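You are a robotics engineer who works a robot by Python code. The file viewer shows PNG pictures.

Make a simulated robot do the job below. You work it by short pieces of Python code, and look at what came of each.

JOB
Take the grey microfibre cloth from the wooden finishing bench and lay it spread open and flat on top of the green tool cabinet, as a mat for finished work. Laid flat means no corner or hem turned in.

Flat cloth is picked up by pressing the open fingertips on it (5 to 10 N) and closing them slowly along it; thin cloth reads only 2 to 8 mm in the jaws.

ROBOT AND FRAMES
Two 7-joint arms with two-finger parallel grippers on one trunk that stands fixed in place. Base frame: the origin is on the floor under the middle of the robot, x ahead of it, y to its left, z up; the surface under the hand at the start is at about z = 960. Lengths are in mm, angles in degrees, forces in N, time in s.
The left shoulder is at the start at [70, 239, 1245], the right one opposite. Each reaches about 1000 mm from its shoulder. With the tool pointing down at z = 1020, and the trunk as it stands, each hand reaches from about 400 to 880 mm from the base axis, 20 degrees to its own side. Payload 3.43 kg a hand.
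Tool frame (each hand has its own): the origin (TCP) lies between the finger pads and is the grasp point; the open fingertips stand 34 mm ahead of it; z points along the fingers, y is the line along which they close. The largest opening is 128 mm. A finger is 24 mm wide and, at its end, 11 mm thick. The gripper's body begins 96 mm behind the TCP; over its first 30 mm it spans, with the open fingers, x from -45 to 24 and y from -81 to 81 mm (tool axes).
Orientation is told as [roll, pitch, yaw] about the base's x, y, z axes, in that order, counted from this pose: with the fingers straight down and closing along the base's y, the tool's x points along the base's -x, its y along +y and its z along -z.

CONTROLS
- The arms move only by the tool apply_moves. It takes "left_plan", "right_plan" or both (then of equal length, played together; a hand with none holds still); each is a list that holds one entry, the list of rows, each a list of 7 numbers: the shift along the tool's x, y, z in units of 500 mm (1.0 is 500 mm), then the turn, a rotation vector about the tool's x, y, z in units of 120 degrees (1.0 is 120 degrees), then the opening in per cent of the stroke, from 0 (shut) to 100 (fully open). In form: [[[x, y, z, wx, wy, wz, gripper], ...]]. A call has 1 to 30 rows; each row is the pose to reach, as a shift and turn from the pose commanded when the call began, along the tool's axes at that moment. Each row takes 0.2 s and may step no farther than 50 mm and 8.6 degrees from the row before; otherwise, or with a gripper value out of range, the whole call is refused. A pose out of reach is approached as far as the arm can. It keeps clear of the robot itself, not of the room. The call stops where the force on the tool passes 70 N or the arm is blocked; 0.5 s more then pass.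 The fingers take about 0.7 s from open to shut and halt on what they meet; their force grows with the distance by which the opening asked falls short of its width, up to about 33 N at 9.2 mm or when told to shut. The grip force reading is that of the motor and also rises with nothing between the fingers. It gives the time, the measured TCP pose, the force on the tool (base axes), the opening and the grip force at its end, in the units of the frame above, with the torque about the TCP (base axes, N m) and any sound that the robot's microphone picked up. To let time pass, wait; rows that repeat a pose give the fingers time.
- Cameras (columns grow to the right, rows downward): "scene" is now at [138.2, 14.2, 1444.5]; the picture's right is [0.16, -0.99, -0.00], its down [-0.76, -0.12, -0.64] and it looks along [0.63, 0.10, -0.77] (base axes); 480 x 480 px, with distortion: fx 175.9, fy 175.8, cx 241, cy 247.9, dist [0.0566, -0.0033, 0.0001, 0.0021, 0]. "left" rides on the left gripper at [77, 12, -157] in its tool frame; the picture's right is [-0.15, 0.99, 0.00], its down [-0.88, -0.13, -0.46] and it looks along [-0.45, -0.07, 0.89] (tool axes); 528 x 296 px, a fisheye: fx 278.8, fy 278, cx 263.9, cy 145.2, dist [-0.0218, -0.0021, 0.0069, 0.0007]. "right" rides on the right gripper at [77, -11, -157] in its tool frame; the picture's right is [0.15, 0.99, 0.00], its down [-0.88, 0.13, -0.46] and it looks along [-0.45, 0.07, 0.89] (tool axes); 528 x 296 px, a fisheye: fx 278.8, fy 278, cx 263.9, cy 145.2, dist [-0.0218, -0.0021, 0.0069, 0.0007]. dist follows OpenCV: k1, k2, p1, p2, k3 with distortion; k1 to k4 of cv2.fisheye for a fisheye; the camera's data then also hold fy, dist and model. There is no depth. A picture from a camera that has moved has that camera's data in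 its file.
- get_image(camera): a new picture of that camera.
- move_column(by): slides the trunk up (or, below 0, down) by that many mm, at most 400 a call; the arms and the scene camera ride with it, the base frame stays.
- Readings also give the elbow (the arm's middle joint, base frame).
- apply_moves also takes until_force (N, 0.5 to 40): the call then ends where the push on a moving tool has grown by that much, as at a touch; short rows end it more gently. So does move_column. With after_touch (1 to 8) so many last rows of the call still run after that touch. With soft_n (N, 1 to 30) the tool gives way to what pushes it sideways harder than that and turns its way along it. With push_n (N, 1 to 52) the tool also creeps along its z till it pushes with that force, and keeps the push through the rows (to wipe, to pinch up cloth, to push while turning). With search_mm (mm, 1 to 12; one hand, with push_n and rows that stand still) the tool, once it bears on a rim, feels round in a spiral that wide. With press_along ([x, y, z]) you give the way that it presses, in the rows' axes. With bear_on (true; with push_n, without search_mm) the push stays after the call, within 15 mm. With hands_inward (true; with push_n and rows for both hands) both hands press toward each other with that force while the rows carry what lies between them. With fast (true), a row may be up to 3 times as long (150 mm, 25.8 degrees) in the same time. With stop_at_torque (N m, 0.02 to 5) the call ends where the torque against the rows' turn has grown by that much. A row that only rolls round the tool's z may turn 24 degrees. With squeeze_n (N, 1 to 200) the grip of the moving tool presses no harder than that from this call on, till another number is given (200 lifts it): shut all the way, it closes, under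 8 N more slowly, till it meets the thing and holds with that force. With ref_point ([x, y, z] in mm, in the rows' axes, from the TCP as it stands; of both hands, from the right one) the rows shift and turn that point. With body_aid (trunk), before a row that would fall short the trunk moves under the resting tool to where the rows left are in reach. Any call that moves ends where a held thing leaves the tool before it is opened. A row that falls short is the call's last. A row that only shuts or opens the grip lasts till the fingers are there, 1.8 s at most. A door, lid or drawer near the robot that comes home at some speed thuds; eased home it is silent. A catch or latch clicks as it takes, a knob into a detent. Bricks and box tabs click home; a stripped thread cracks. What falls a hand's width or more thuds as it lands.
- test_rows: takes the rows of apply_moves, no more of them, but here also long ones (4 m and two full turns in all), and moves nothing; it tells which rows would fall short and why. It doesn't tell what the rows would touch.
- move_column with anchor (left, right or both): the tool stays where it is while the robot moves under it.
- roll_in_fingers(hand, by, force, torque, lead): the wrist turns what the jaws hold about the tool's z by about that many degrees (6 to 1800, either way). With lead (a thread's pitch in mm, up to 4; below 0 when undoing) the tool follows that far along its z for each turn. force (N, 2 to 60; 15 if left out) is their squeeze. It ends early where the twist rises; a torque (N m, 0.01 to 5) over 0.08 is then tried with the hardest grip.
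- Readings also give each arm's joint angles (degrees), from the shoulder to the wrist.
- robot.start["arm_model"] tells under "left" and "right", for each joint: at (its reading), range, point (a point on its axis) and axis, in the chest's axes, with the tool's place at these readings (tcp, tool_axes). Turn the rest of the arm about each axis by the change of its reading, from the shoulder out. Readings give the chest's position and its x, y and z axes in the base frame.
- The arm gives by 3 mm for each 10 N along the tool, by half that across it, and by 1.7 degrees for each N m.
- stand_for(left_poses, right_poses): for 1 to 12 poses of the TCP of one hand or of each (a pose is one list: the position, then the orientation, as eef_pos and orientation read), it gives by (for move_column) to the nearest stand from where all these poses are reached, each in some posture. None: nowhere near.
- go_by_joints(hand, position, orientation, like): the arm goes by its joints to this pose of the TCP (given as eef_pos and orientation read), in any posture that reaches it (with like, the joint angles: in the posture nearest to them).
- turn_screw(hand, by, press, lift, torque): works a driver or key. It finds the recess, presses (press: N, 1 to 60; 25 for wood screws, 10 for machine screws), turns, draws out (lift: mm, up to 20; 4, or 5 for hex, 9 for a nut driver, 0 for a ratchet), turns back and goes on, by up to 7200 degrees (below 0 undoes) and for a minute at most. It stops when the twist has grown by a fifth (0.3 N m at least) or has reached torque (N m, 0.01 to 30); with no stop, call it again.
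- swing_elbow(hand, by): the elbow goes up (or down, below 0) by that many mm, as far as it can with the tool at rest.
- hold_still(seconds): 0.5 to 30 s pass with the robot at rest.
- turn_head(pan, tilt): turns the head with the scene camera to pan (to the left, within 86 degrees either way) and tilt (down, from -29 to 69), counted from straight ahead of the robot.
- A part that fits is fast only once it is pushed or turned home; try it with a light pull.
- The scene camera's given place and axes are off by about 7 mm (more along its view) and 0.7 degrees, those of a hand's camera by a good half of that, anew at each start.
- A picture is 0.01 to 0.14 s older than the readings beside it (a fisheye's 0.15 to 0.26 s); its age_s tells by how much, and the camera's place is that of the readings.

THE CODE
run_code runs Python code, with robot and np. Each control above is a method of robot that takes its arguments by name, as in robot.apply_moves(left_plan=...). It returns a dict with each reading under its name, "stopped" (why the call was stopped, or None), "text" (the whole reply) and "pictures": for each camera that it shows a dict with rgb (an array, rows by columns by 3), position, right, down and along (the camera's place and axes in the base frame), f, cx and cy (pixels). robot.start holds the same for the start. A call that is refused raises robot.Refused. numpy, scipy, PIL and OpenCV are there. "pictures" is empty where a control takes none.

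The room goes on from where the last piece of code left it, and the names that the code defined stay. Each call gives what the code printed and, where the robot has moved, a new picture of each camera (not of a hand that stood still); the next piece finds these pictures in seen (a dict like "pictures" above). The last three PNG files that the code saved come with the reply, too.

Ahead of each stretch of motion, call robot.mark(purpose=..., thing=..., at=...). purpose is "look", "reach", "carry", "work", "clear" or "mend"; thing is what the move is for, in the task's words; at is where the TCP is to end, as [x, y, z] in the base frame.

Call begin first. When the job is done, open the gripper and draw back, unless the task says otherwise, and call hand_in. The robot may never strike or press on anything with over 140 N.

Request:
begin()

```text
The code runs in /workdir/runs/start0.
time: 0.0
left_eef_pos: [603.3, 345.1, 1241.2]
left_orientation: [0.0, 0.0, 0.2]
left_ft_force: [-0.4, 0.6, 0.2]
left_moment: [0.02, -0.01, 0.0]
left_grip_width: 127.7
left_grip_force: 0.1
left_joint angles: [104.7, 48.5, -75.1, 91.0, -79.0, 115.3, -133.7]
left_elbow: [364.1, 536.9, 1331.8]
right_eef_pos: [699.9, -177.4, 1218.6]
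right_orientation: [0.1, -0.1, -0.1]
right_ft_force: [0.0, 0.9, -0.7]
right_moment: [0.0, -0.01, 0.02]
right_grip_width: 128.1
right_grip_force: 0.1
right_joint angles: [105.4, 25.7, -83.4, 71.4, -80.8, 106.7, -132.1]
right_elbow: [457.1, -395.6, 1355.8]
trunk travel left (down, up): [-725.0, 215.0]
chest position: [5.9, 1.7, 1243.5]
chest axes: [[1.0, 0.0, -0.0046], [0.0, 1.0, -0.0007], [0.0046, 0.0007, 1.0]]
head pan, tilt: [9.2, 49.7]
at 0 s; pictures: scene, right, left
```

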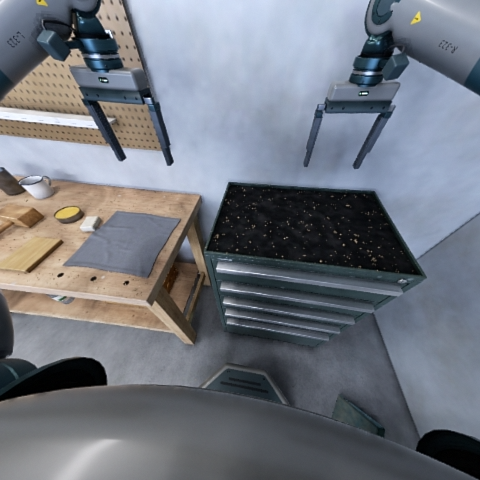

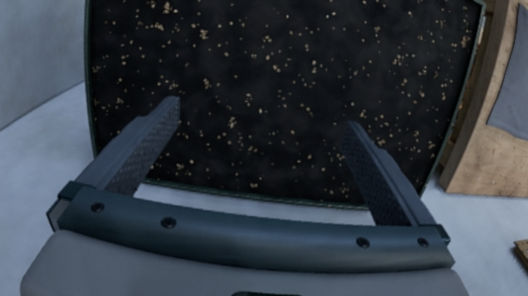

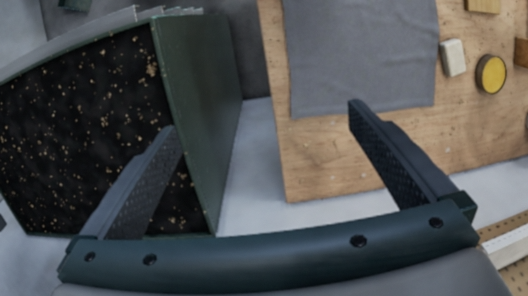

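```python
import cv2, numpy as np
from PIL import Image
st=robot.start
print(st.keys())
for k,v in st['pictures'].items():
    print(k,{a:(b if a!='rgb' else b.shape) for a,b in v.items()})
print(st['arm_model'])
def save(img,name,s=3,box=None):
    if box: img=img[box[1]:box[3],box[0]:box[2]]
    Image.fromarray(cv2.resize(img,None,fx=s,fy=s,interpolation=cv2.INTER_CUBIC)).save(name)
P0=st['pictures']
save(P0['scene']['rgb'],'s0.png',3)
save(P0['left']['rgb'],'l0.png',3)
save(P0['right']['rgb'],'r0.png',3)
```

```text
dict_keys(['stopped', 'text', 'time', 'left_eef_pos', 'left_orientation', 'left_ft_force', 'left_moment', 'left_grip_width', 'left_grip_force', 'left_joint angles', 'left_elbow', 'right_eef_pos', 'right_orientation', 'right_ft_force', 'right_moment', 'right_grip_width', 'right_grip_force', 'right_joint angles', 'right_elbow', 'trunk travel left (down, up)', 'chest position', 'chest axes', 'head pan, tilt', 'pictures', 'arm_model'])
scene {'position': array([ 138.2,   14.2, 1444.5]), 'right': array([ 1.605e-01, -9.870e-01, -1.000e-04]), 'down': array([-0.7559, -0.1229, -0.6431]), 'along': array([ 0.6347,  0.1033, -0.7658]), 'f': 175.9, 'cx': 241.0, 'cy': 247.9, 'fy': 175.8, 'dist': array([ 0.0566, -0.0033,  0.0001,  0.0021,  0.    ]), 'model': 'radial', 'age_s': 0.042, 'rgb': (480, 480, 3)}
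right {'position': array([ 621. , -190. , 1374.5]), 'right': array([-0.145 ,  0.9895,  0.001 ]), 'down': array([0.8815, 0.1288, 0.4541]), 'along': array([ 0.4492,  0.0668, -0.8909]), 'f': 278.8, 'cx': 263.9, 'cy': 145.2, 'fy': 278.0, 'dist': array([-0.0218, -0.0021,  0.0069,  0.0007]), 'model': 'fisheye', 'age_s': 0.211, 'rgb': (296, 528, 3)}
left {'position': array([ 525.2,  356.8, 1397.4]), 'right': array([ 0.1453,  0.9894, -0.001 ]), 'down': array([ 0.8815, -0.1291,  0.4544]), 'along': array([ 0.4494, -0.0669, -0.8909]), 'f': 278.8, 'cx': 263.9, 'cy': 145.2, 'fy': 278.0, 'dist': array([-0.0218, -0.0021,  0.0069,  0.0007]), 'model': 'fisheye', 'age_s': 0.179, 'rgb': (296, 528, 3)}
{'left': {'at': [104.67, 48.55, -75.09, 91.03, -78.97, 115.26, -133.7], 'range': [[-66.0, 170.0], [-23.0, 147.0], [-147.0, 147.0], [2.0, 144.0], [-164.0, 164.0], [-115.0, 115.0], [-172.0, 172.0]], 'point': [[64.2, 162.4, 0.8], [64.2, 238.6, 0.8], [146.4, 334.9, 22.8], [358.9, 538.7, 88.3], [447.2, 492.4, 140.7], [589.5, 342.9, 239.5], [590.0, 342.9, 184.5]], 'axis': [[0.0, -1.0, -0.0007], [-0.2577, -0.0007, 0.9662], [-0.6396, -0.7494, -0.1711], [0.4353, -0.1697, -0.8841], [-0.6219, 0.6534, -0.4316], [0.7222, 0.6917, 0.0065], [-0.0084, -0.0006, 1.0]], 'slides': [False, False, False, False, False, False, False], 'tcp': [591.5, 343.0, 3.5], 'tool_axes': [[-1.0, -0.0012, -0.0084], [-0.0012, 1.0, 0.0006], [0.0084, 0.0006, -1.0]]}, 'right': {'at': [105.41, 25.69, -83.41, 71.44, -80.83, 106.68, -132.08], 'range': [[-66.0, 170.0], [-23.0, 147.0], [-147.0, 147.0], [2.0, 144.0], [-164.0, 164.0], [-115.0, 115.0], [-172.0, 172.0]], 'point': [[64.2, -164.2, 0.6], [64.2, -240.3, 0.5], [175.7, -296.0, 31.8], [448.4, -396.9, 112.1], [540.2, -343.0, 148.9], [686.6, -180.4, 216.0], [687.1, -180.4, 161.0]], 'axis':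 [[0.0, -1.0, -0.0007], [0.2702, 0.0007, -0.9628], [0.8676, -0.4336, 0.2432], [-0.3164, -0.1042, 0.9429], [0.6397, 0.7105, 0.2931], [-0.7419, 0.6704, -0.0059], [0.0087, 0.0009, -1.0]], 'slides': [False, False, False, False, False, False, False], 'tcp': [688.7, -180.2, -20.0], 'tool_axes': [[-1.0, 0.0003, -0.0087], [0.0003, 1.0, 0.0009], [0.0087, 0.0009, -1.0]]}}
at 0 s; pictures: s0.png, l0.png, r0.png
```

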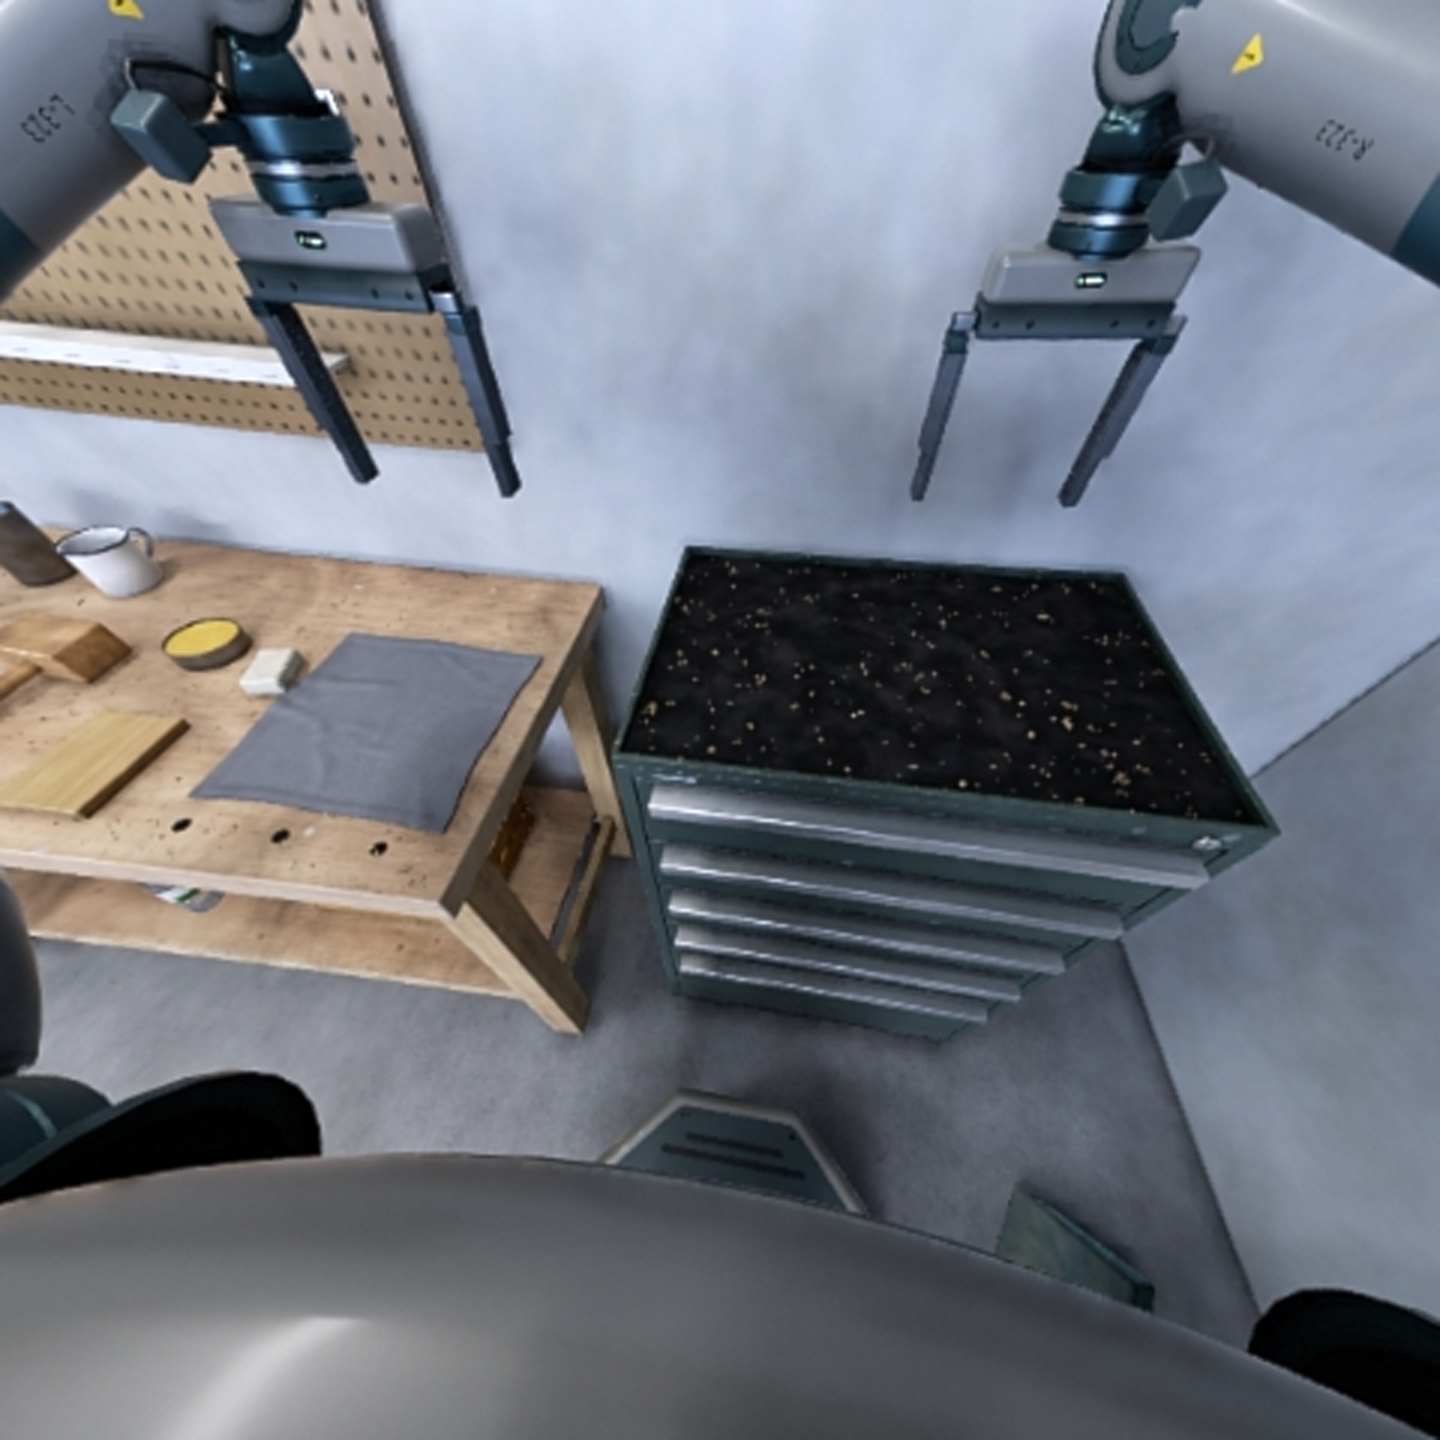

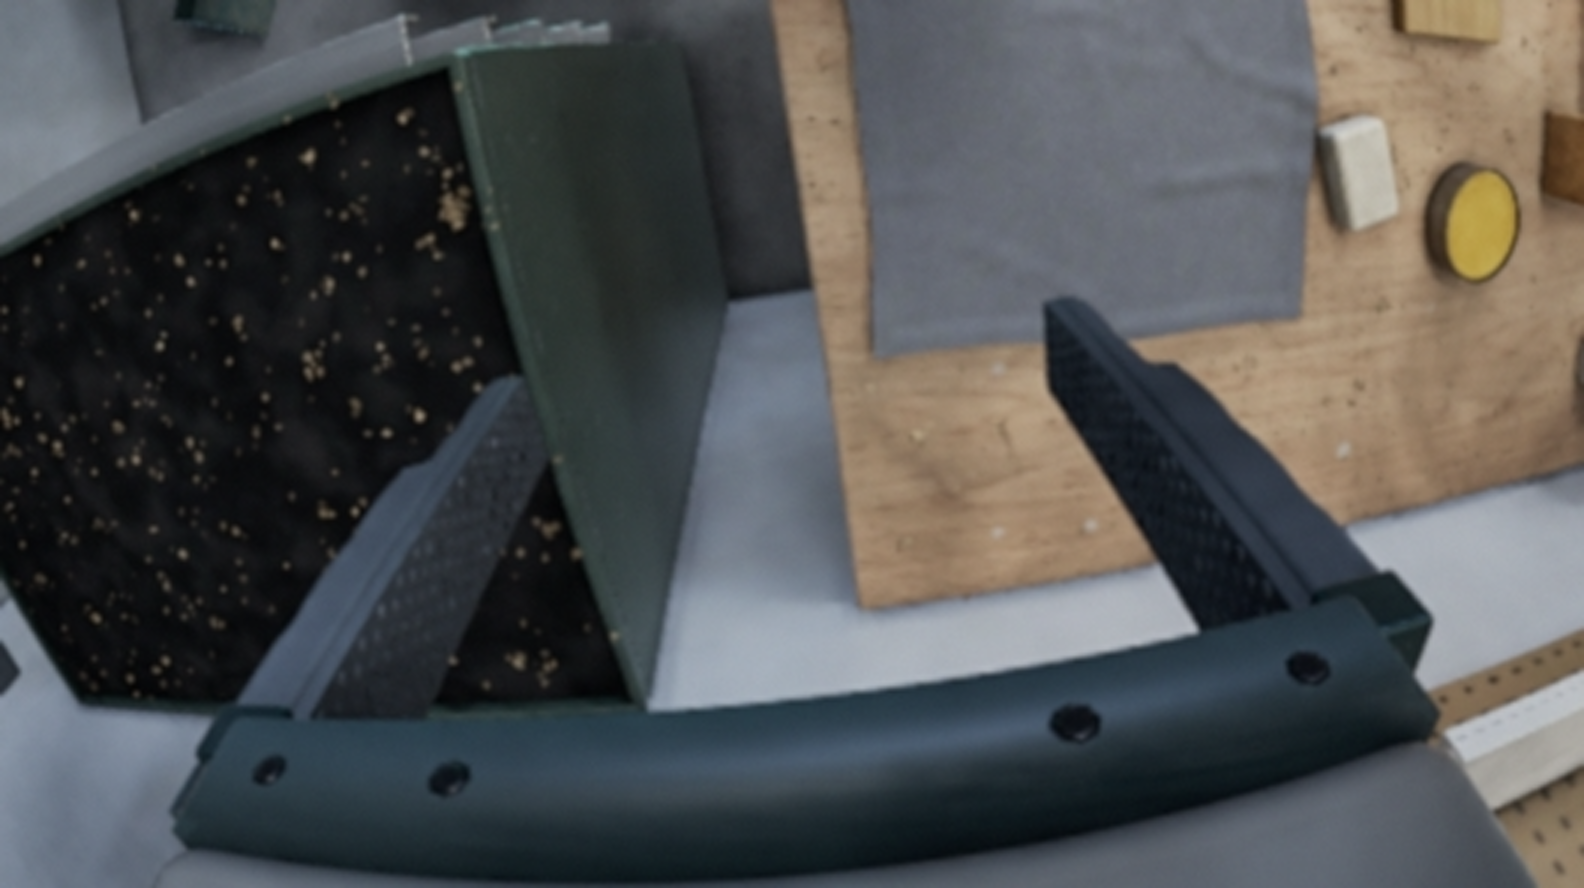

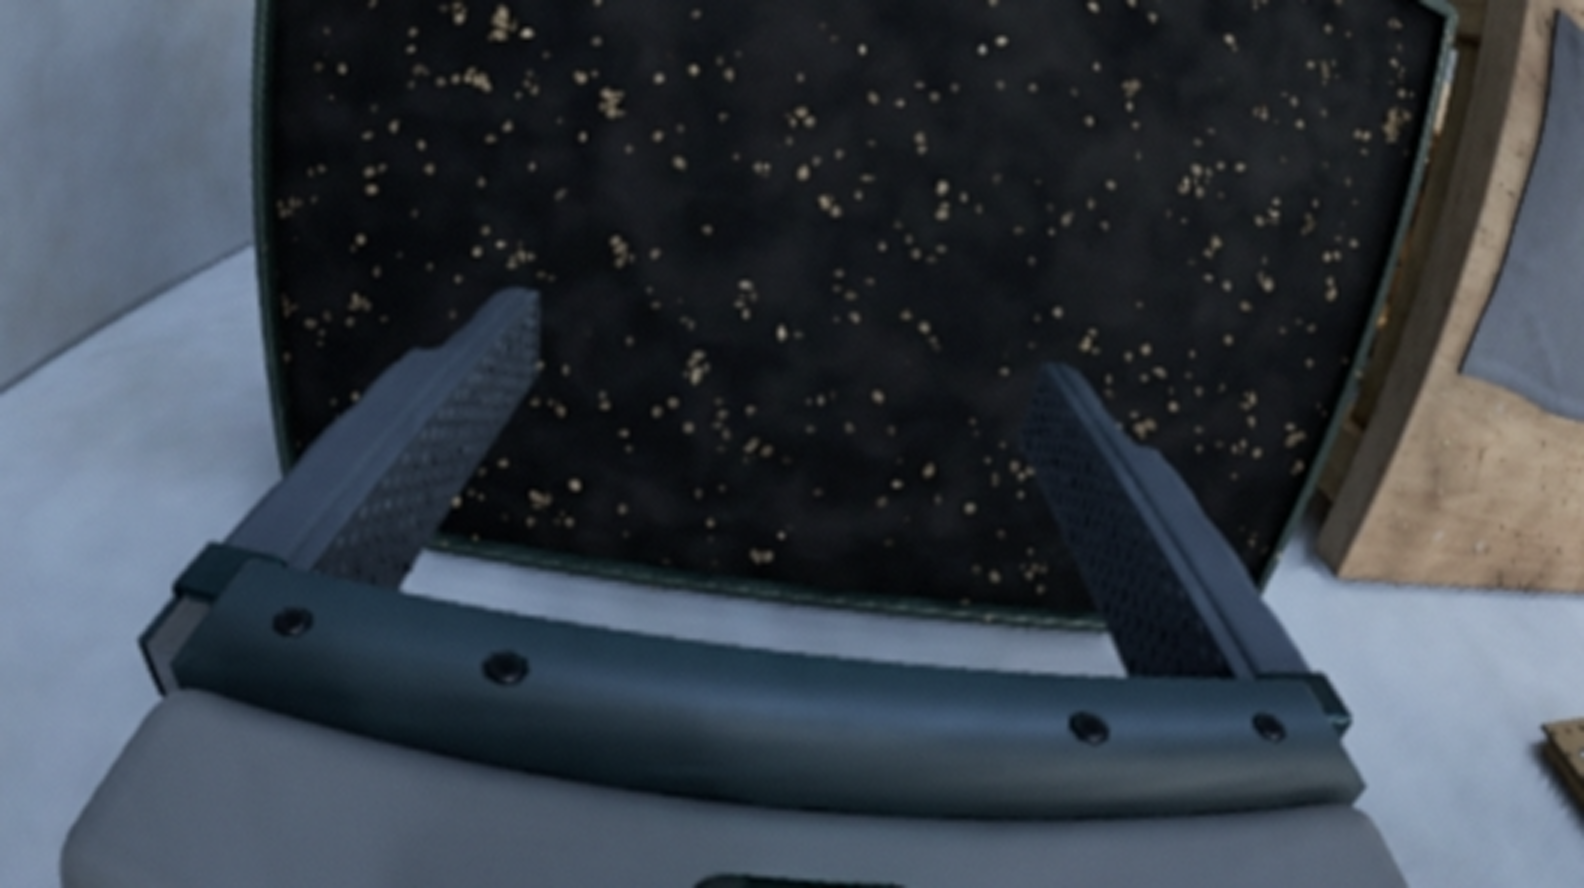

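```python
def ray(c,u,v):
    K=np.array([[c['f'],0,c['cx']],[0,c.get('fy',c['f']),c['cy']],[0,0,1.]])
    p=np.array([[[u,v]]],float)
    if c['model']=='fisheye':
        n=cv2.fisheye.undistortPoints(p,K,np.array(c['dist'],float))[0,0]
    else:
        n=cv2.undistortPointsIter(p,K,np.array(c['dist'],float),None,None,(cv2.TERM_CRITERIA_COUNT|cv2.TERM_CRITERIA_EPS,100,1e-9))[0,0]
    d=n[0]*c['right']+n[1]*c['down']+c['along']
    return np.array(c['position'],float),d/np.linalg.norm(d)
def onz(c,u,v,z):
    o,d=ray(c,u,v); return o+d*(z-o[2])/d[2]
def proj(c,P):
    P=np.atleast_2d(np.array(P,float))-c['position']
    X=np.stack([P@c['right'],P@c['down'],P@c['along']],1)
    K=np.array([[c['f'],0,c['cx']],[0,c.get('fy',c['f']),c['cy']],[0,0,1.]])
    if c['model']=='fisheye':
        r=np.hypot(X[:,0],X[:,1]); th=np.arctan2(r,X[:,2]); k=c['dist']
        td=th*(1+k[0]*th**2+k[1]*th**4+k[2]*th**6+k[3]*th**8)
        return np.stack([K[0,0]*td*X[:,0]/np.maximum(r,1e-9)+K[0,2],K[1,1]*td*X[:,1]/np.maximum(r,1e-9)+K[1,2]],1)
    return cv2.projectPoints(X,np.zeros(3),np.zeros(3),K,np.array(c['dist'],float))[0][:,0]
def tri(obs):
    A=np.zeros((3,3));b=np.zeros(3);rs=[]
    for c,u,v in obs:
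        o,d=ray(c,u,v);M=np.eye(3)-np.outer(d,d);A+=M;b+=M@o;rs.append((o,d))
    p=np.linalg.solve(A,b)
    return p.round(1),[round(float(np.linalg.norm(np.cross(p-o,d))),1) for o,d in rs]
S,L,R=P0['scene'],P0['left'],P0['right']
def q(c,u,v,s=3): return (c,(u+.5)/s-.5,(v+.5)/s-.5)
print('cloth far right',tri([q(S,542,657),q(L,877,357),q(R,1461,373)]))
print('cloth far left',tri([q(S,351,633),q(L,1301,318)]))
print('cloth near right',tri([q(S,444,832),q(R,1558,10)]))
print('bench far right',tri([q(S,602,586),q(L,862,608),q(R,1340,577)]))
print('cab near left',tri([q(S,615,755),q(L,457,54),q(R,1455,12)]))
print('cab far left',tri([q(S,686,547),q(L,645,708)]))
print('cab far right',tri([q(S,1124,573),q(L,82,703)]))
print('tin',tri([q(S,202,637),q(L,1482,224)]))
save(S['rgb'],'s0a.png',8,(50,190,220,310))
save(S['rgb'],'s0b.png',6,(190,170,440,300))
```

```text
cloth far right (array([729. , 388.4, 889.7]), [12.5, 7.0, 7.0])
cloth far left (array([729.3, 703.8, 898.2]), [9.6, 9.6])
cloth near right (array([409.5, 394.2, 883.9]), [5.7, 5.7])
bench far right (array([938.7, 356.9, 884.6]), [13.6, 7.2, 8.2])
cab near left (array([491.4, 189.4, 974.2]), [8.3, 3.9, 6.0])
cab far left (array([913.3, 199.9, 997.8]), [4.5, 4.5])
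cab far right (array([ 931.3, -449.3,  991.8]), [0.3, 0.3])
tin (array([660.2, 878.3, 914.8]), [10.0, 10.0])
at 0 s; pictures: s0a.png, s0b.png
```

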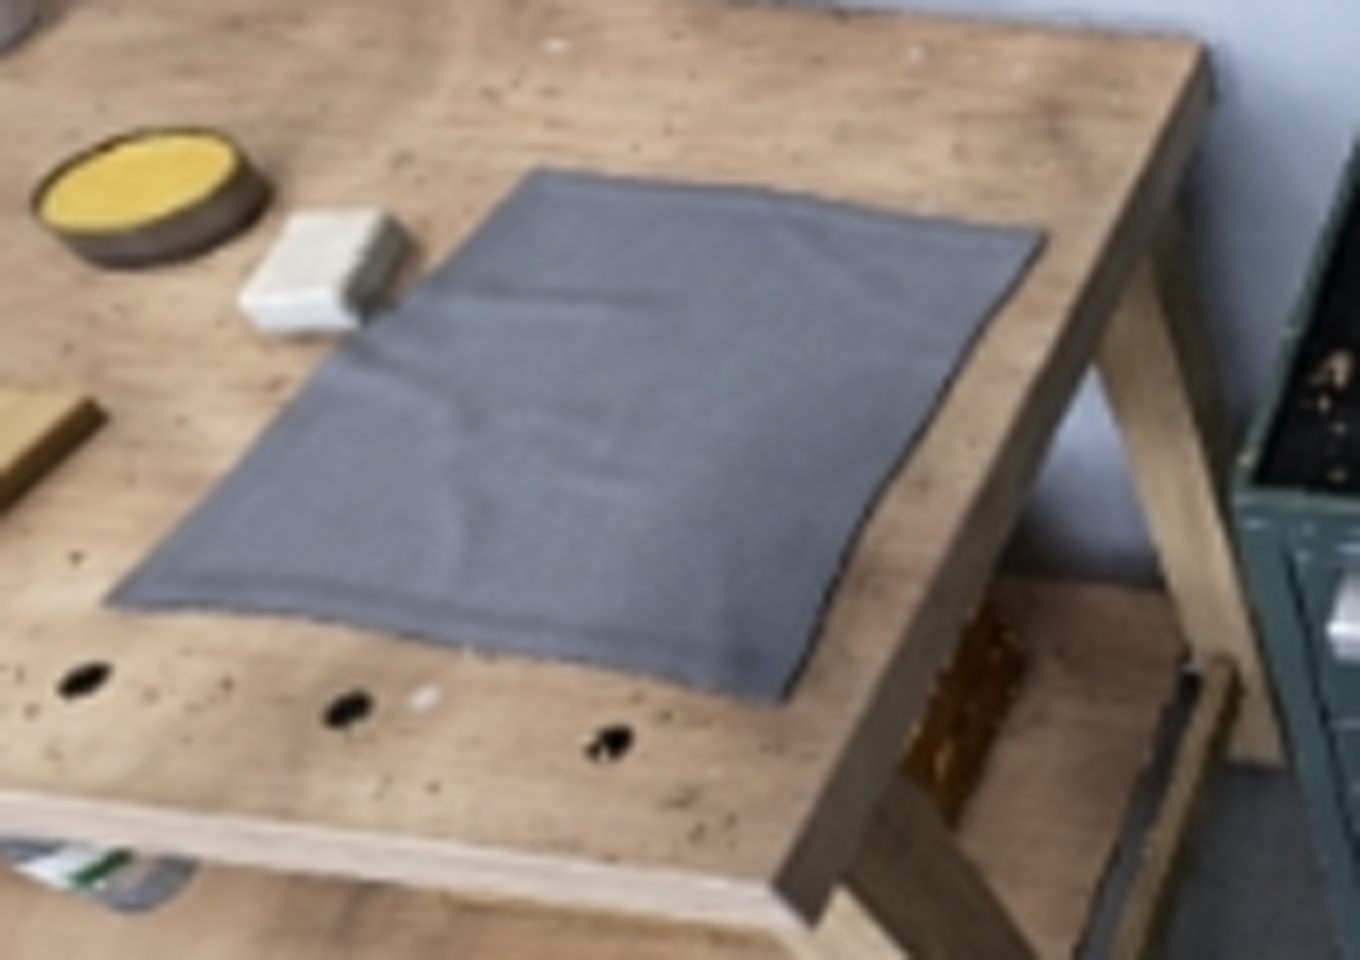

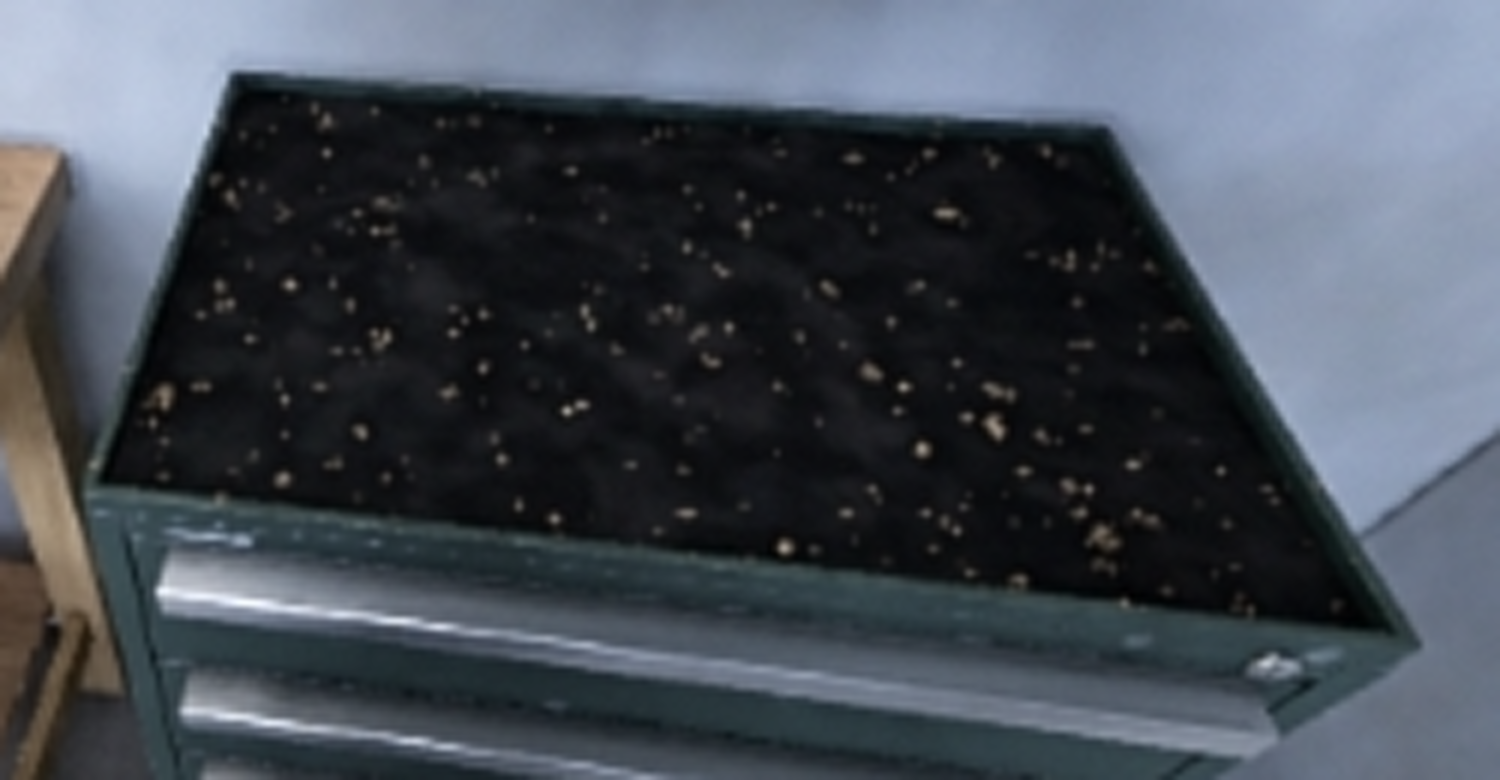

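```python
def grab(cam,n=1):
    ims=[];c=None
    for i in range(n):
        c=robot.get_image(camera=cam)['pictures'][cam]; ims.append(c['rgb'].astype(np.float32))
    c=dict(c); c['rgb']=np.mean(ims,0).round().astype(np.uint8); return c
def top(c,z,xr,yr,res=1.0,grid=50):
    xs=np.arange(xr[1],xr[0],-res); ys=np.arange(yr[1],yr[0],-res)
    X,Y=np.meshgrid(xs,ys,indexing='ij')
    uv=proj(c,np.stack([X.ravel(),Y.ravel(),np.full(X.size,z)],1)).astype(np.float32)
    im=cv2.remap(c['rgb'],uv[:,0].reshape(X.shape),uv[:,1].reshape(X.shape),cv2.INTER_CUBIC)
    if grid:
        ov=im.copy()
        for x in range(int(np.ceil(xr[0]/grid))*grid,int(xr[1])+1,grid):
            r=int(round((xr[1]-x)/res)); cv2.line(ov,(0,r),(im.shape[1],r),(0,255,255),1); cv2.putText(im,str(x),(2,r-2),0,0.4,(255,0,0),1)
        for y in range(int(np.ceil(yr[0]/grid))*grid,int(yr[1])+1,grid):
            k=int(round((yr[1]-y)/res)); cv2.line(ov,(k,0),(k,im.shape[0]),(0,255,255),1); cv2.putText(im,str(y),(k+2,12),0,0.4,(255,0,0),1)
        im=cv2.addWeighted(im,0.8,ov,0.2,0)
    return im
S=grab('scene',3);L=grab('left',3);R=grab('right',3)
Image.fromarray(np.hstack([top(c,885,(280,980),(320,920)) for c in (S,L,R)])).save('tb.png')
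Image.fromarray(np.vstack([top(c,965,(450,980),(-520,250)) for c in (S,L,R)])).save('tc.png')
for p in ([422,425,919],[422,400,919],[440,440,919]):
    print(p,robot.stand_for(right_poses=[p+[0,0,0]])['text'])
```

```text
[422, 425, 919] by: None
[422, 400, 919] by: None
[440, 440, 919] by: None
at 0 s; pictures: scene, tb.png, tc.png
```

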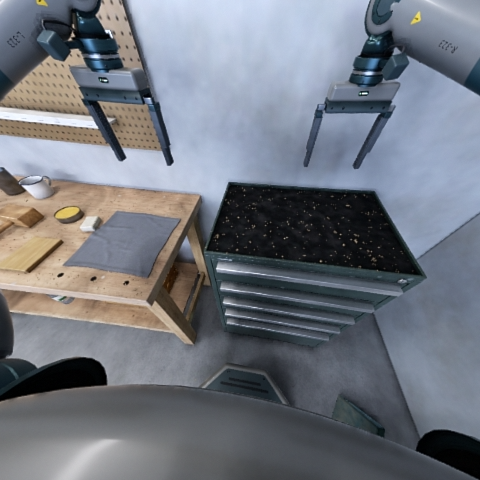

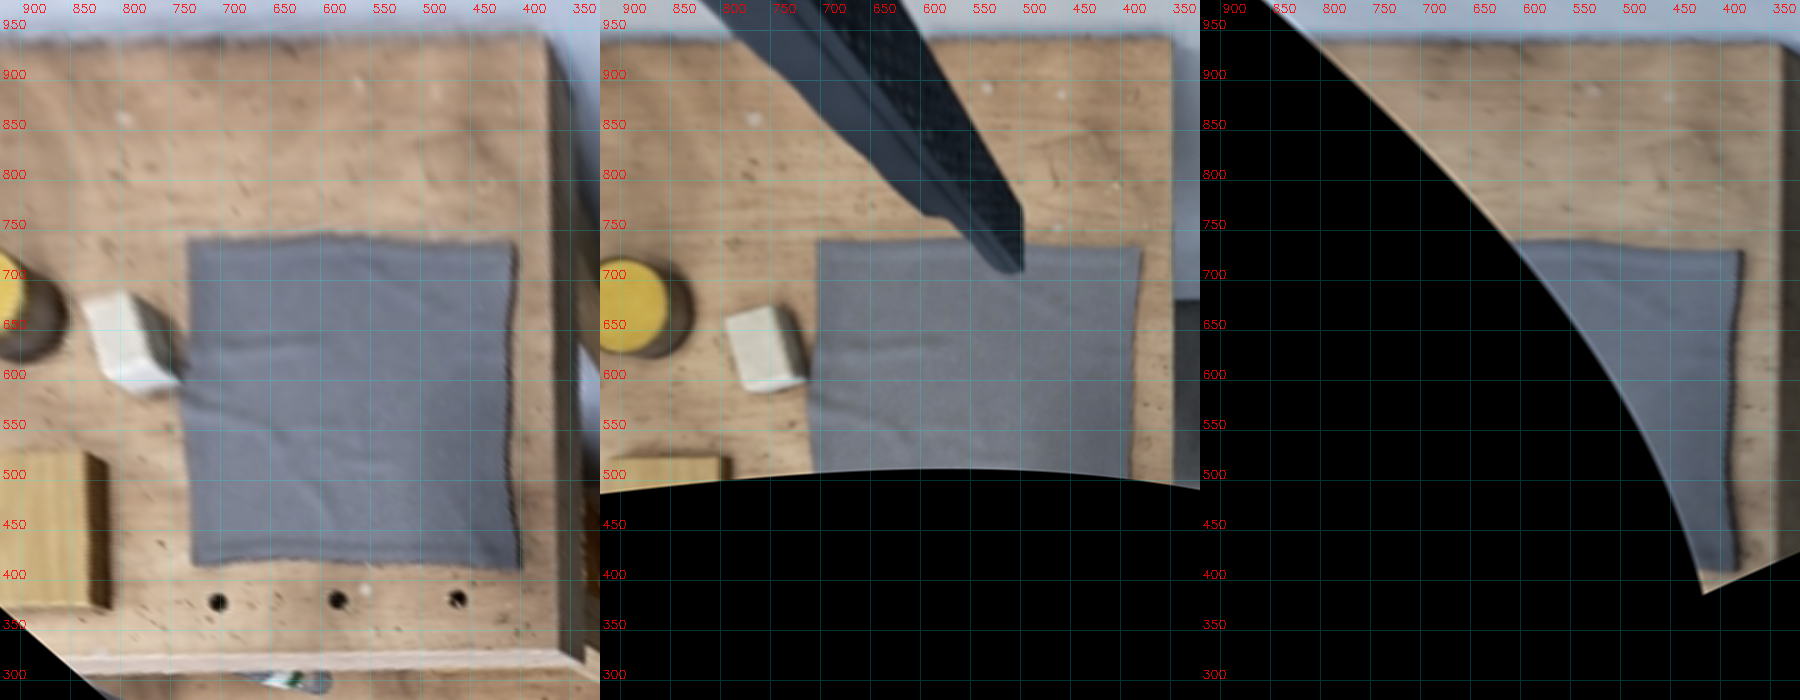

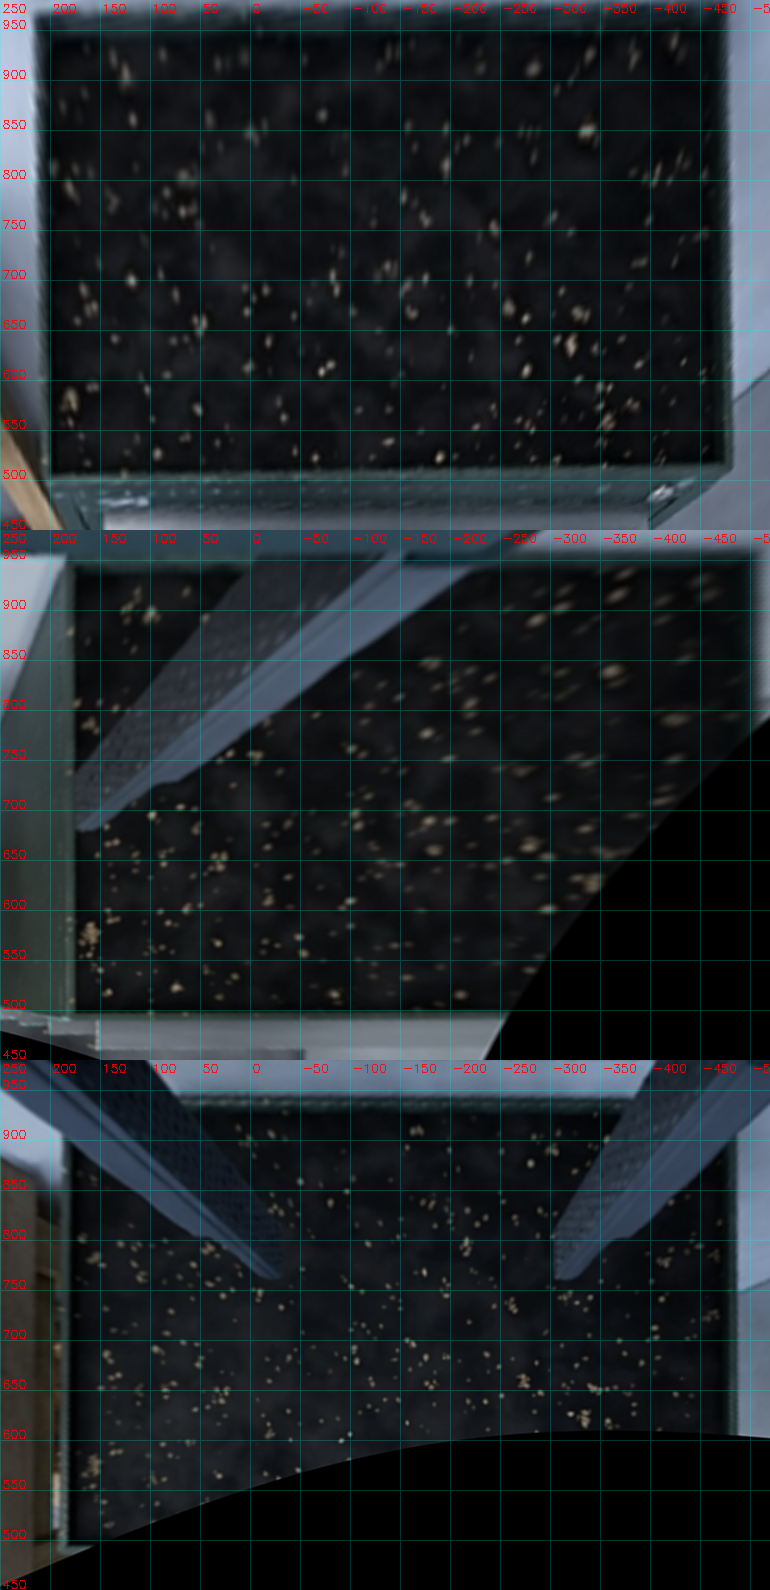

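```python
from scipy.spatial.transform import Rotation as Rot
R0=np.diag([-1.,1,-1])
def RM(o): return Rot.from_euler('xyz',o,degrees=True).as_matrix()@R0
def EU(Rm): return Rot.from_matrix(Rm@R0.T).as_euler('xyz',degrees=True)
import time
t=time.time()
for yaw in (0,30,45,60,90):
    row=[]
    for pit in (0,-10,-20,-30,-40):
        Rm=RM([0,pit,yaw]); tip=np.array([425,410,885.]); p=tip-34*Rm[:,2]
        r=robot.stand_for(right_poses=[list(map(float,p))+[0,pit,yaw]])
        row.append(r.get('by'))
    print(yaw,row)
print(time.time()-t, r)
```

```text
0 [None, None, None, None, None]
30 [None, None, None, None, None]
45 [None, None, None, None, None]
60 [None, None, None, 0.0, 0.0]
90 [None, None, None, -100.0, 0.0]
4.582523584365845 {'stopped': None, 'text': 'by: 0.0', 'by': 0.0, 'pictures': {}}
at 0 s; pictures: scene
```

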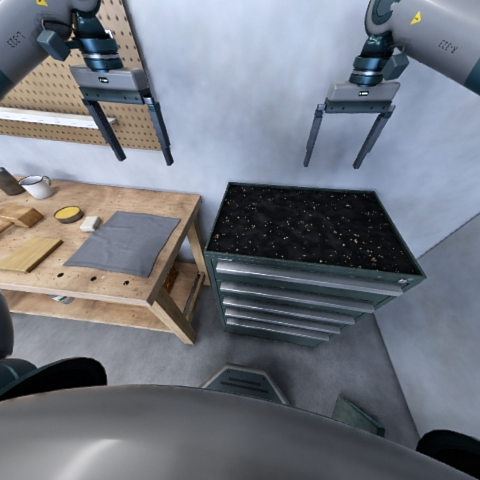

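```python
from scipy.spatial.transform import Slerp
cur={h:(np.array(st[h+'_eef_pos'],float),RM(st[h+'_orientation'])) for h in ('left','right')}
def row(h,p,Rm,w,base=None):
    p0,Rb=base or cur[h]
    return [float(x) for x in np.r_[Rb.T@(np.array(p)-p0)/500, np.degrees(Rot.from_matrix(Rb.T@Rm).as_rotvec())/120, np.clip(w/128*100,0,100)]]
def tcp_from_contact(c,Rm):
    # lowest edge of the fingertips (midway between the fingers) at c
    s=np.sign(-Rm[2,0]) if abs(Rm[2,0])>0.02 else 0
    return np.array(c,float)-34*Rm[:,2]-s*10*Rm[:,0]
def Ry(a): return Rot.from_euler('y',a,degrees=True).as_matrix()
def pathtest(yr,pr,yl,pl,lean=-25,yc=-110,show=True):
    out={}
    for h,yaw,pit,y0,sg in (('right',yr,pr,397,-1),('left',yl,pl,697,1)):
        Rm=RM([0,pit,yaw]); y1=yc+sg*150
        W=[((520,y0-60,1100),Rm),((452,y0,950),Rm),((452,y0,885),Rm),((560,y0-10,1080),Rm),((620,y0-120,1250),Ry(lean/2)@Rm),((740,(y0+y1)/2-80,1260),Ry(lean)@Rm),((875,y1,1240),Ry(lean)@Rm),((750,y1,1110),Ry(lean/2)@Rm),((600,y1,990),Rm),((590,y1,965),Rm),((590,y1,1100),Rm)]
        out[h+'_plan']=[[row(h,tcp_from_contact(c,Q),Q,58) for c,Q in W]]
    return robot.test_rows(**out)
for a in ((90,-30,-90,-30),(90,-38,-90,-38),(80,-33,-80,-33),(-90,35,90,35)):
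    print(a,pathtest(*a)['text'],'\n')
```

```text
(90, -30, -90, -30) left hand would fall short: row 1, 2, 3, 4, 5, 6, 7, 8, 9, 10, 11 (row 1: joint 7 at its end (1 is at the shoulder); short by 227.0 mm and 65.0 degrees; another posture of the arm reaches the last pose; with body_aid the robot looks for a place from which the rows are in reach)
right hand would fall short: row 1, 2, 4, 5, 6, 7, 8, 9, 10, 11 (row 1: joint 7 at its end (1 is at the shoulder); short by 47.0 mm and 8.0 degrees; another posture of the arm reaches the last pose; with body_aid the robot looks for a place from which the rows are in reach) 

(90, -38, -90, -38) left hand would fall short: row 1, 2, 3, 4, 5, 6, 7, 8, 9, 10, 11 (row 1: joint 7 at its end (1 is at the shoulder); short by 230.0 mm and 66.0 degrees; another posture of the arm reaches the last pose; with body_aid the robot looks for a place from which the rows are in reach)
right hand would fall short: row 1, 2, 4, 5, 6, 7, 8, 9, 10, 11 (row 1: joint 7 at its end (1 is at the shoulder); short by 34.0 mm and 6.0 degrees; another posture of the arm reaches the last pose; with body_aid the robot looks for a place from which the rows are in reach) 

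(80, -33, -80, -33) left hand would fall short: row 1, 2, 3, 4, 5, 6, 7, 8, 9, 10, 11 (row 1: joint 7 at its end (1 is at the shoulder); short by 218.0 mm and 57.0 degrees; another posture of the arm reaches the last pose; with body_aid the robot looks for a place from which the rows are in reach)
right hand would fall short: row 4, 5, 6, 7, 8, 9, 10, 11 (row 4: joint 7 at its end (1 is at the shoulder); short by 20.0 mm and 0.0 degrees; another posture of the arm reaches the last pose; with body_aid the robot looks for a place from which the rows are in reach) 

(-90, 35, 90, 35) left hand would fall short: row 4 (row 4: joint 6 at its end (1 is at the shoulder); short by 9.0 mm and 0.0 degrees; another posture of the arm reaches the last pose; with body_aid the robot looks for a place from which the rows are in reach)
at 0 s; pictures: scene
```

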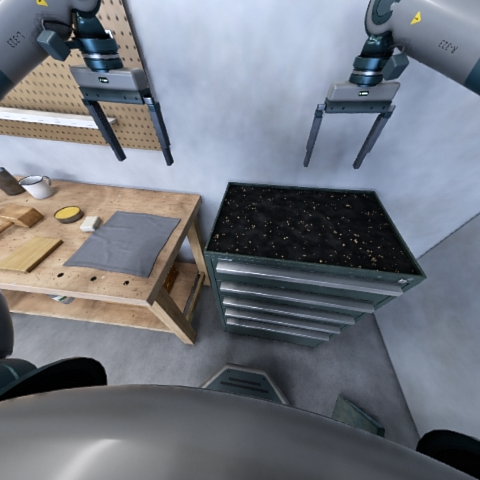

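```python
for a in ((-90,30,90,25),(-90,27,90,15),(-90,24,90,0),(-90,20,90,20),(-100,25,90,10),(-105,22,90,10)):
    print(a,repr(pathtest(*a)['text']),'\n')
```

```text
(-90, 30, 90, 25) 'every row is in reach' 

(-90, 27, 90, 15) 'every row is in reach' 

(-90, 24, 90, 0) 'right hand would fall short: row 4 (row 4: joint 2 at its end (1 is at the shoulder); short by 19.0 mm and 0.0 degrees; another posture of the arm reaches the last pose; with body_aid the robot looks for a place from which the rows are in reach)' 

(-90, 20, 90, 20) 'right hand would fall short: row 2, 3, 4, 5 (row 2: joint 2 at its end (1 is at the shoulder); short by 32.0 mm and 0.0 degrees; another posture of the arm reaches the last pose; with body_aid the robot looks for a place from which the rows are in reach)' 

(-100, 25, 90, 10) 'every row is in reach' 

(-105, 22, 90, 10) 'right hand would fall short: row 2, 3, 4 (row 2: joint 2 at its end (1 is at the shoulder); short by 23.0 mm and 0.0 degrees; another posture of the arm reaches the last pose; with body_aid the robot looks for a place from which the rows are in reach)'
at 0 s; pictures: scene
```

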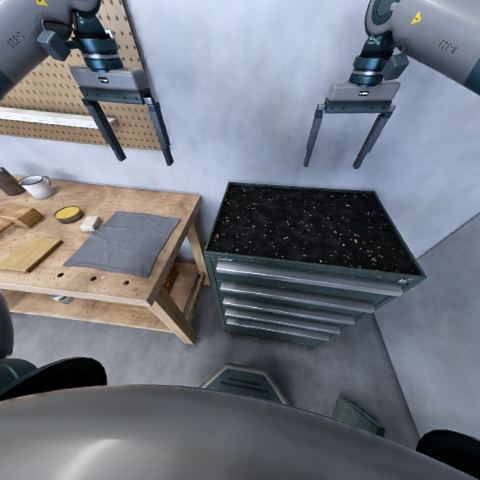

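```python
RR=RM([0,28,-90]); RL=RM([0,0,90])
def bez(pts,t):
    pts=[np.array(p,float) for p in pts]
    while len(pts)>1: pts=[a+(b-a)*t for a,b in zip(pts[:-1],pts[1:])]
    return pts[0]
def slerp(A,B,t): return A@Rot.from_rotvec(Rot.from_matrix(A.T@B).as_rotvec()*t).as_matrix()
def ease(n,a=0.25):
    t=(np.arange(n)+.5)/n; v=np.minimum(1,np.minimum(t,1-t)/a+0.1); return np.cumsum(v)/v.sum()
def curve(pts,n,a=0.25):
    T=np.linspace(0,1,400); Q=np.array([bez(pts,t) for t in T]); s=np.r_[0,np.cumsum(np.linalg.norm(np.diff(Q,axis=0),axis=1))]; s/=max(s[-1],1e-9)
    e=ease(n,a); return [np.array([np.interp(x,s,Q[:,k]) for k in range(3)]) for x in e],e
def steps(tr,h):
    P=[cur[h][0]]+[t[0] for t in tr]; Q=[cur[h][1]]+[t[1] for t in tr]
    return round(max(np.linalg.norm(a-b) for a,b in zip(P[1:],P[:-1])),1), round(max(np.degrees(Rot.from_matrix(a.T@b).magnitude()) for a,b in zip(Q[1:],Q[:-1])),1)
def plans(T): return {h+'_plan':[[row(h,*t) for t in tr]] for h,tr in T.items()}
def brief(r):
    print('t',r['time'],'stopped',r['stopped'])
    for h in ('left','right'):
        if h+'_eef_pos' in r: print(h,r[h+'_eef_pos'],r[h+'_orientation'],'F',r[h+'_ft_force'],'M',r[h+'_moment'],'w',r[h+'_grip_width'],'gf',r[h+'_grip_force'],r.get(h+'_joint angles'))
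last={}
def go(T,sync=False,**k):
    r=robot.apply_moves(**plans(T),**k); last['r']=r
    for h,tr in T.items():
        if sync or r['stopped']: cur[h]=(np.array(r[h+'_eef_pos'],float),RM(r[h+'_orientation']))
        else: cur[h]=(np.array(tr[-1][0],float),tr[-1][1])
    brief(r); return r
n=22; T={}
pr=tcp_from_contact((452,400,955),RR); pl=tcp_from_contact((455,690,955),RL)
for h,p,Q,via in (('right',pr,RR,(520,340,1180)),('left',pl,RL,(480,670,1150))):
    P,e=curve([cur[h][0],via,p],n)
    T[h]=[(a,slerp(cur[h][1],Q,min(1,s/0.92)),128+(58-128)*min(1,s/0.8)) for a,s in zip(P,e)]
    print(h,steps(T[h],h),p)
tr=robot.test_rows(**plans(T)); print(tr['text'])
if 'every row' in tr['text']:
    robot.mark(purpose='reach',thing='grey microfibre cloth',at=[float(x) for x in pr])
    r=go(T)
```

```text
right (np.float64(39.4), np.float64(5.8)) [452.         392.86744279 989.71493379]
left (np.float64(27.1), np.float64(5.6)) [455. 690. 989.]
every row is in reach
t 5.7 stopped None
left [456.7, 689.8, 989.8] [-0.1, -0.2, 90.0] F [-0.2, -0.1, -0.1] M [0.02, 0.05, -0.03] w 58.1 gf 0.0 [98.9, 88.5, -101.3, 91.1, -90.2, 87.3, -87.5]
right [450.5, 389.1, 990.5] [-0.2, 28.1, -89.8] F [0.4, 0.5, -0.4] M [0.02, 0.0, 0.02] w 58.3 gf 0.1 [96.8, -21.5, -104.2, 77.6, -84.2, 47.3, 8.9]
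at 6 s; pictures: scene, right, left
```

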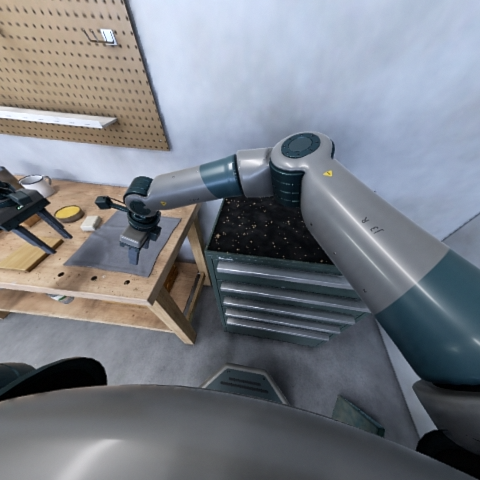

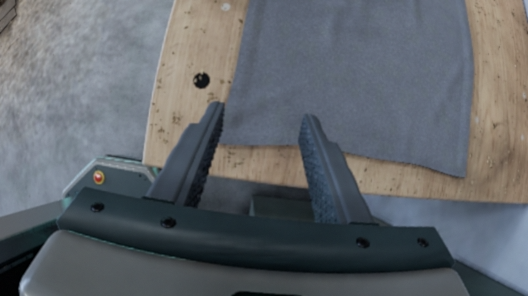

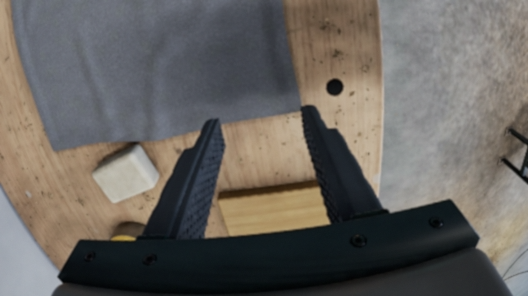

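```python
L1=grab('left',3);R1=grab('right',3);S1=grab('scene',2)
save(L1['rgb'],'l1.png',3);save(R1['rgb'],'r1.png',3)
Image.fromarray(np.hstack([top(L1,885,(340,780),(520,800),0.5,20),top(R1,885,(340,780),(320,600),0.5,20)])).save('t1.png')
print(last['r']['text'])
```

```text
time: 5.7
left_eef_pos: [456.7, 689.8, 989.8]
left_orientation: [-0.1, -0.2, 90.0]
left_ft_force: [-0.2, -0.1, -0.1]
left_moment: [0.02, 0.05, -0.03]
left_grip_width: 58.1
left_grip_force: 0.0
left_joint angles: [98.9, 88.5, -101.3, 91.1, -90.2, 87.3, -87.5]
left_elbow: [114.3, 669.0, 1244.2]
right_eef_pos: [450.5, 389.1, 990.5]
right_orientation: [-0.2, 28.1, -89.8]
right_ft_force: [0.4, 0.5, -0.4]
right_moment: [0.02, 0.0, 0.02]
right_grip_width: 58.3
right_grip_force: 0.1
right_joint angles: [96.8, -21.5, -104.2, 77.6, -84.2, 47.3, 8.9]
right_elbow: [455.6, -53.3, 1281.1]
left joints allow a turn about the tool's z of: [80.0, -260.0]
right joints allow a turn about the tool's z of: [160.0, -180.0]
trunk travel left (down, up): [-725.0, 215.0]
chest position: [5.1, 4.7, 1242.7]
chest axes: [[1.0, 0.0, -0.0032], [0.0, 1.0, -0.0034], [0.0032, 0.0034, 1.0]]
head pan, tilt: [9.2, 49.7]
at 6 s; pictures: l1.png, r1.png, t1.png
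```

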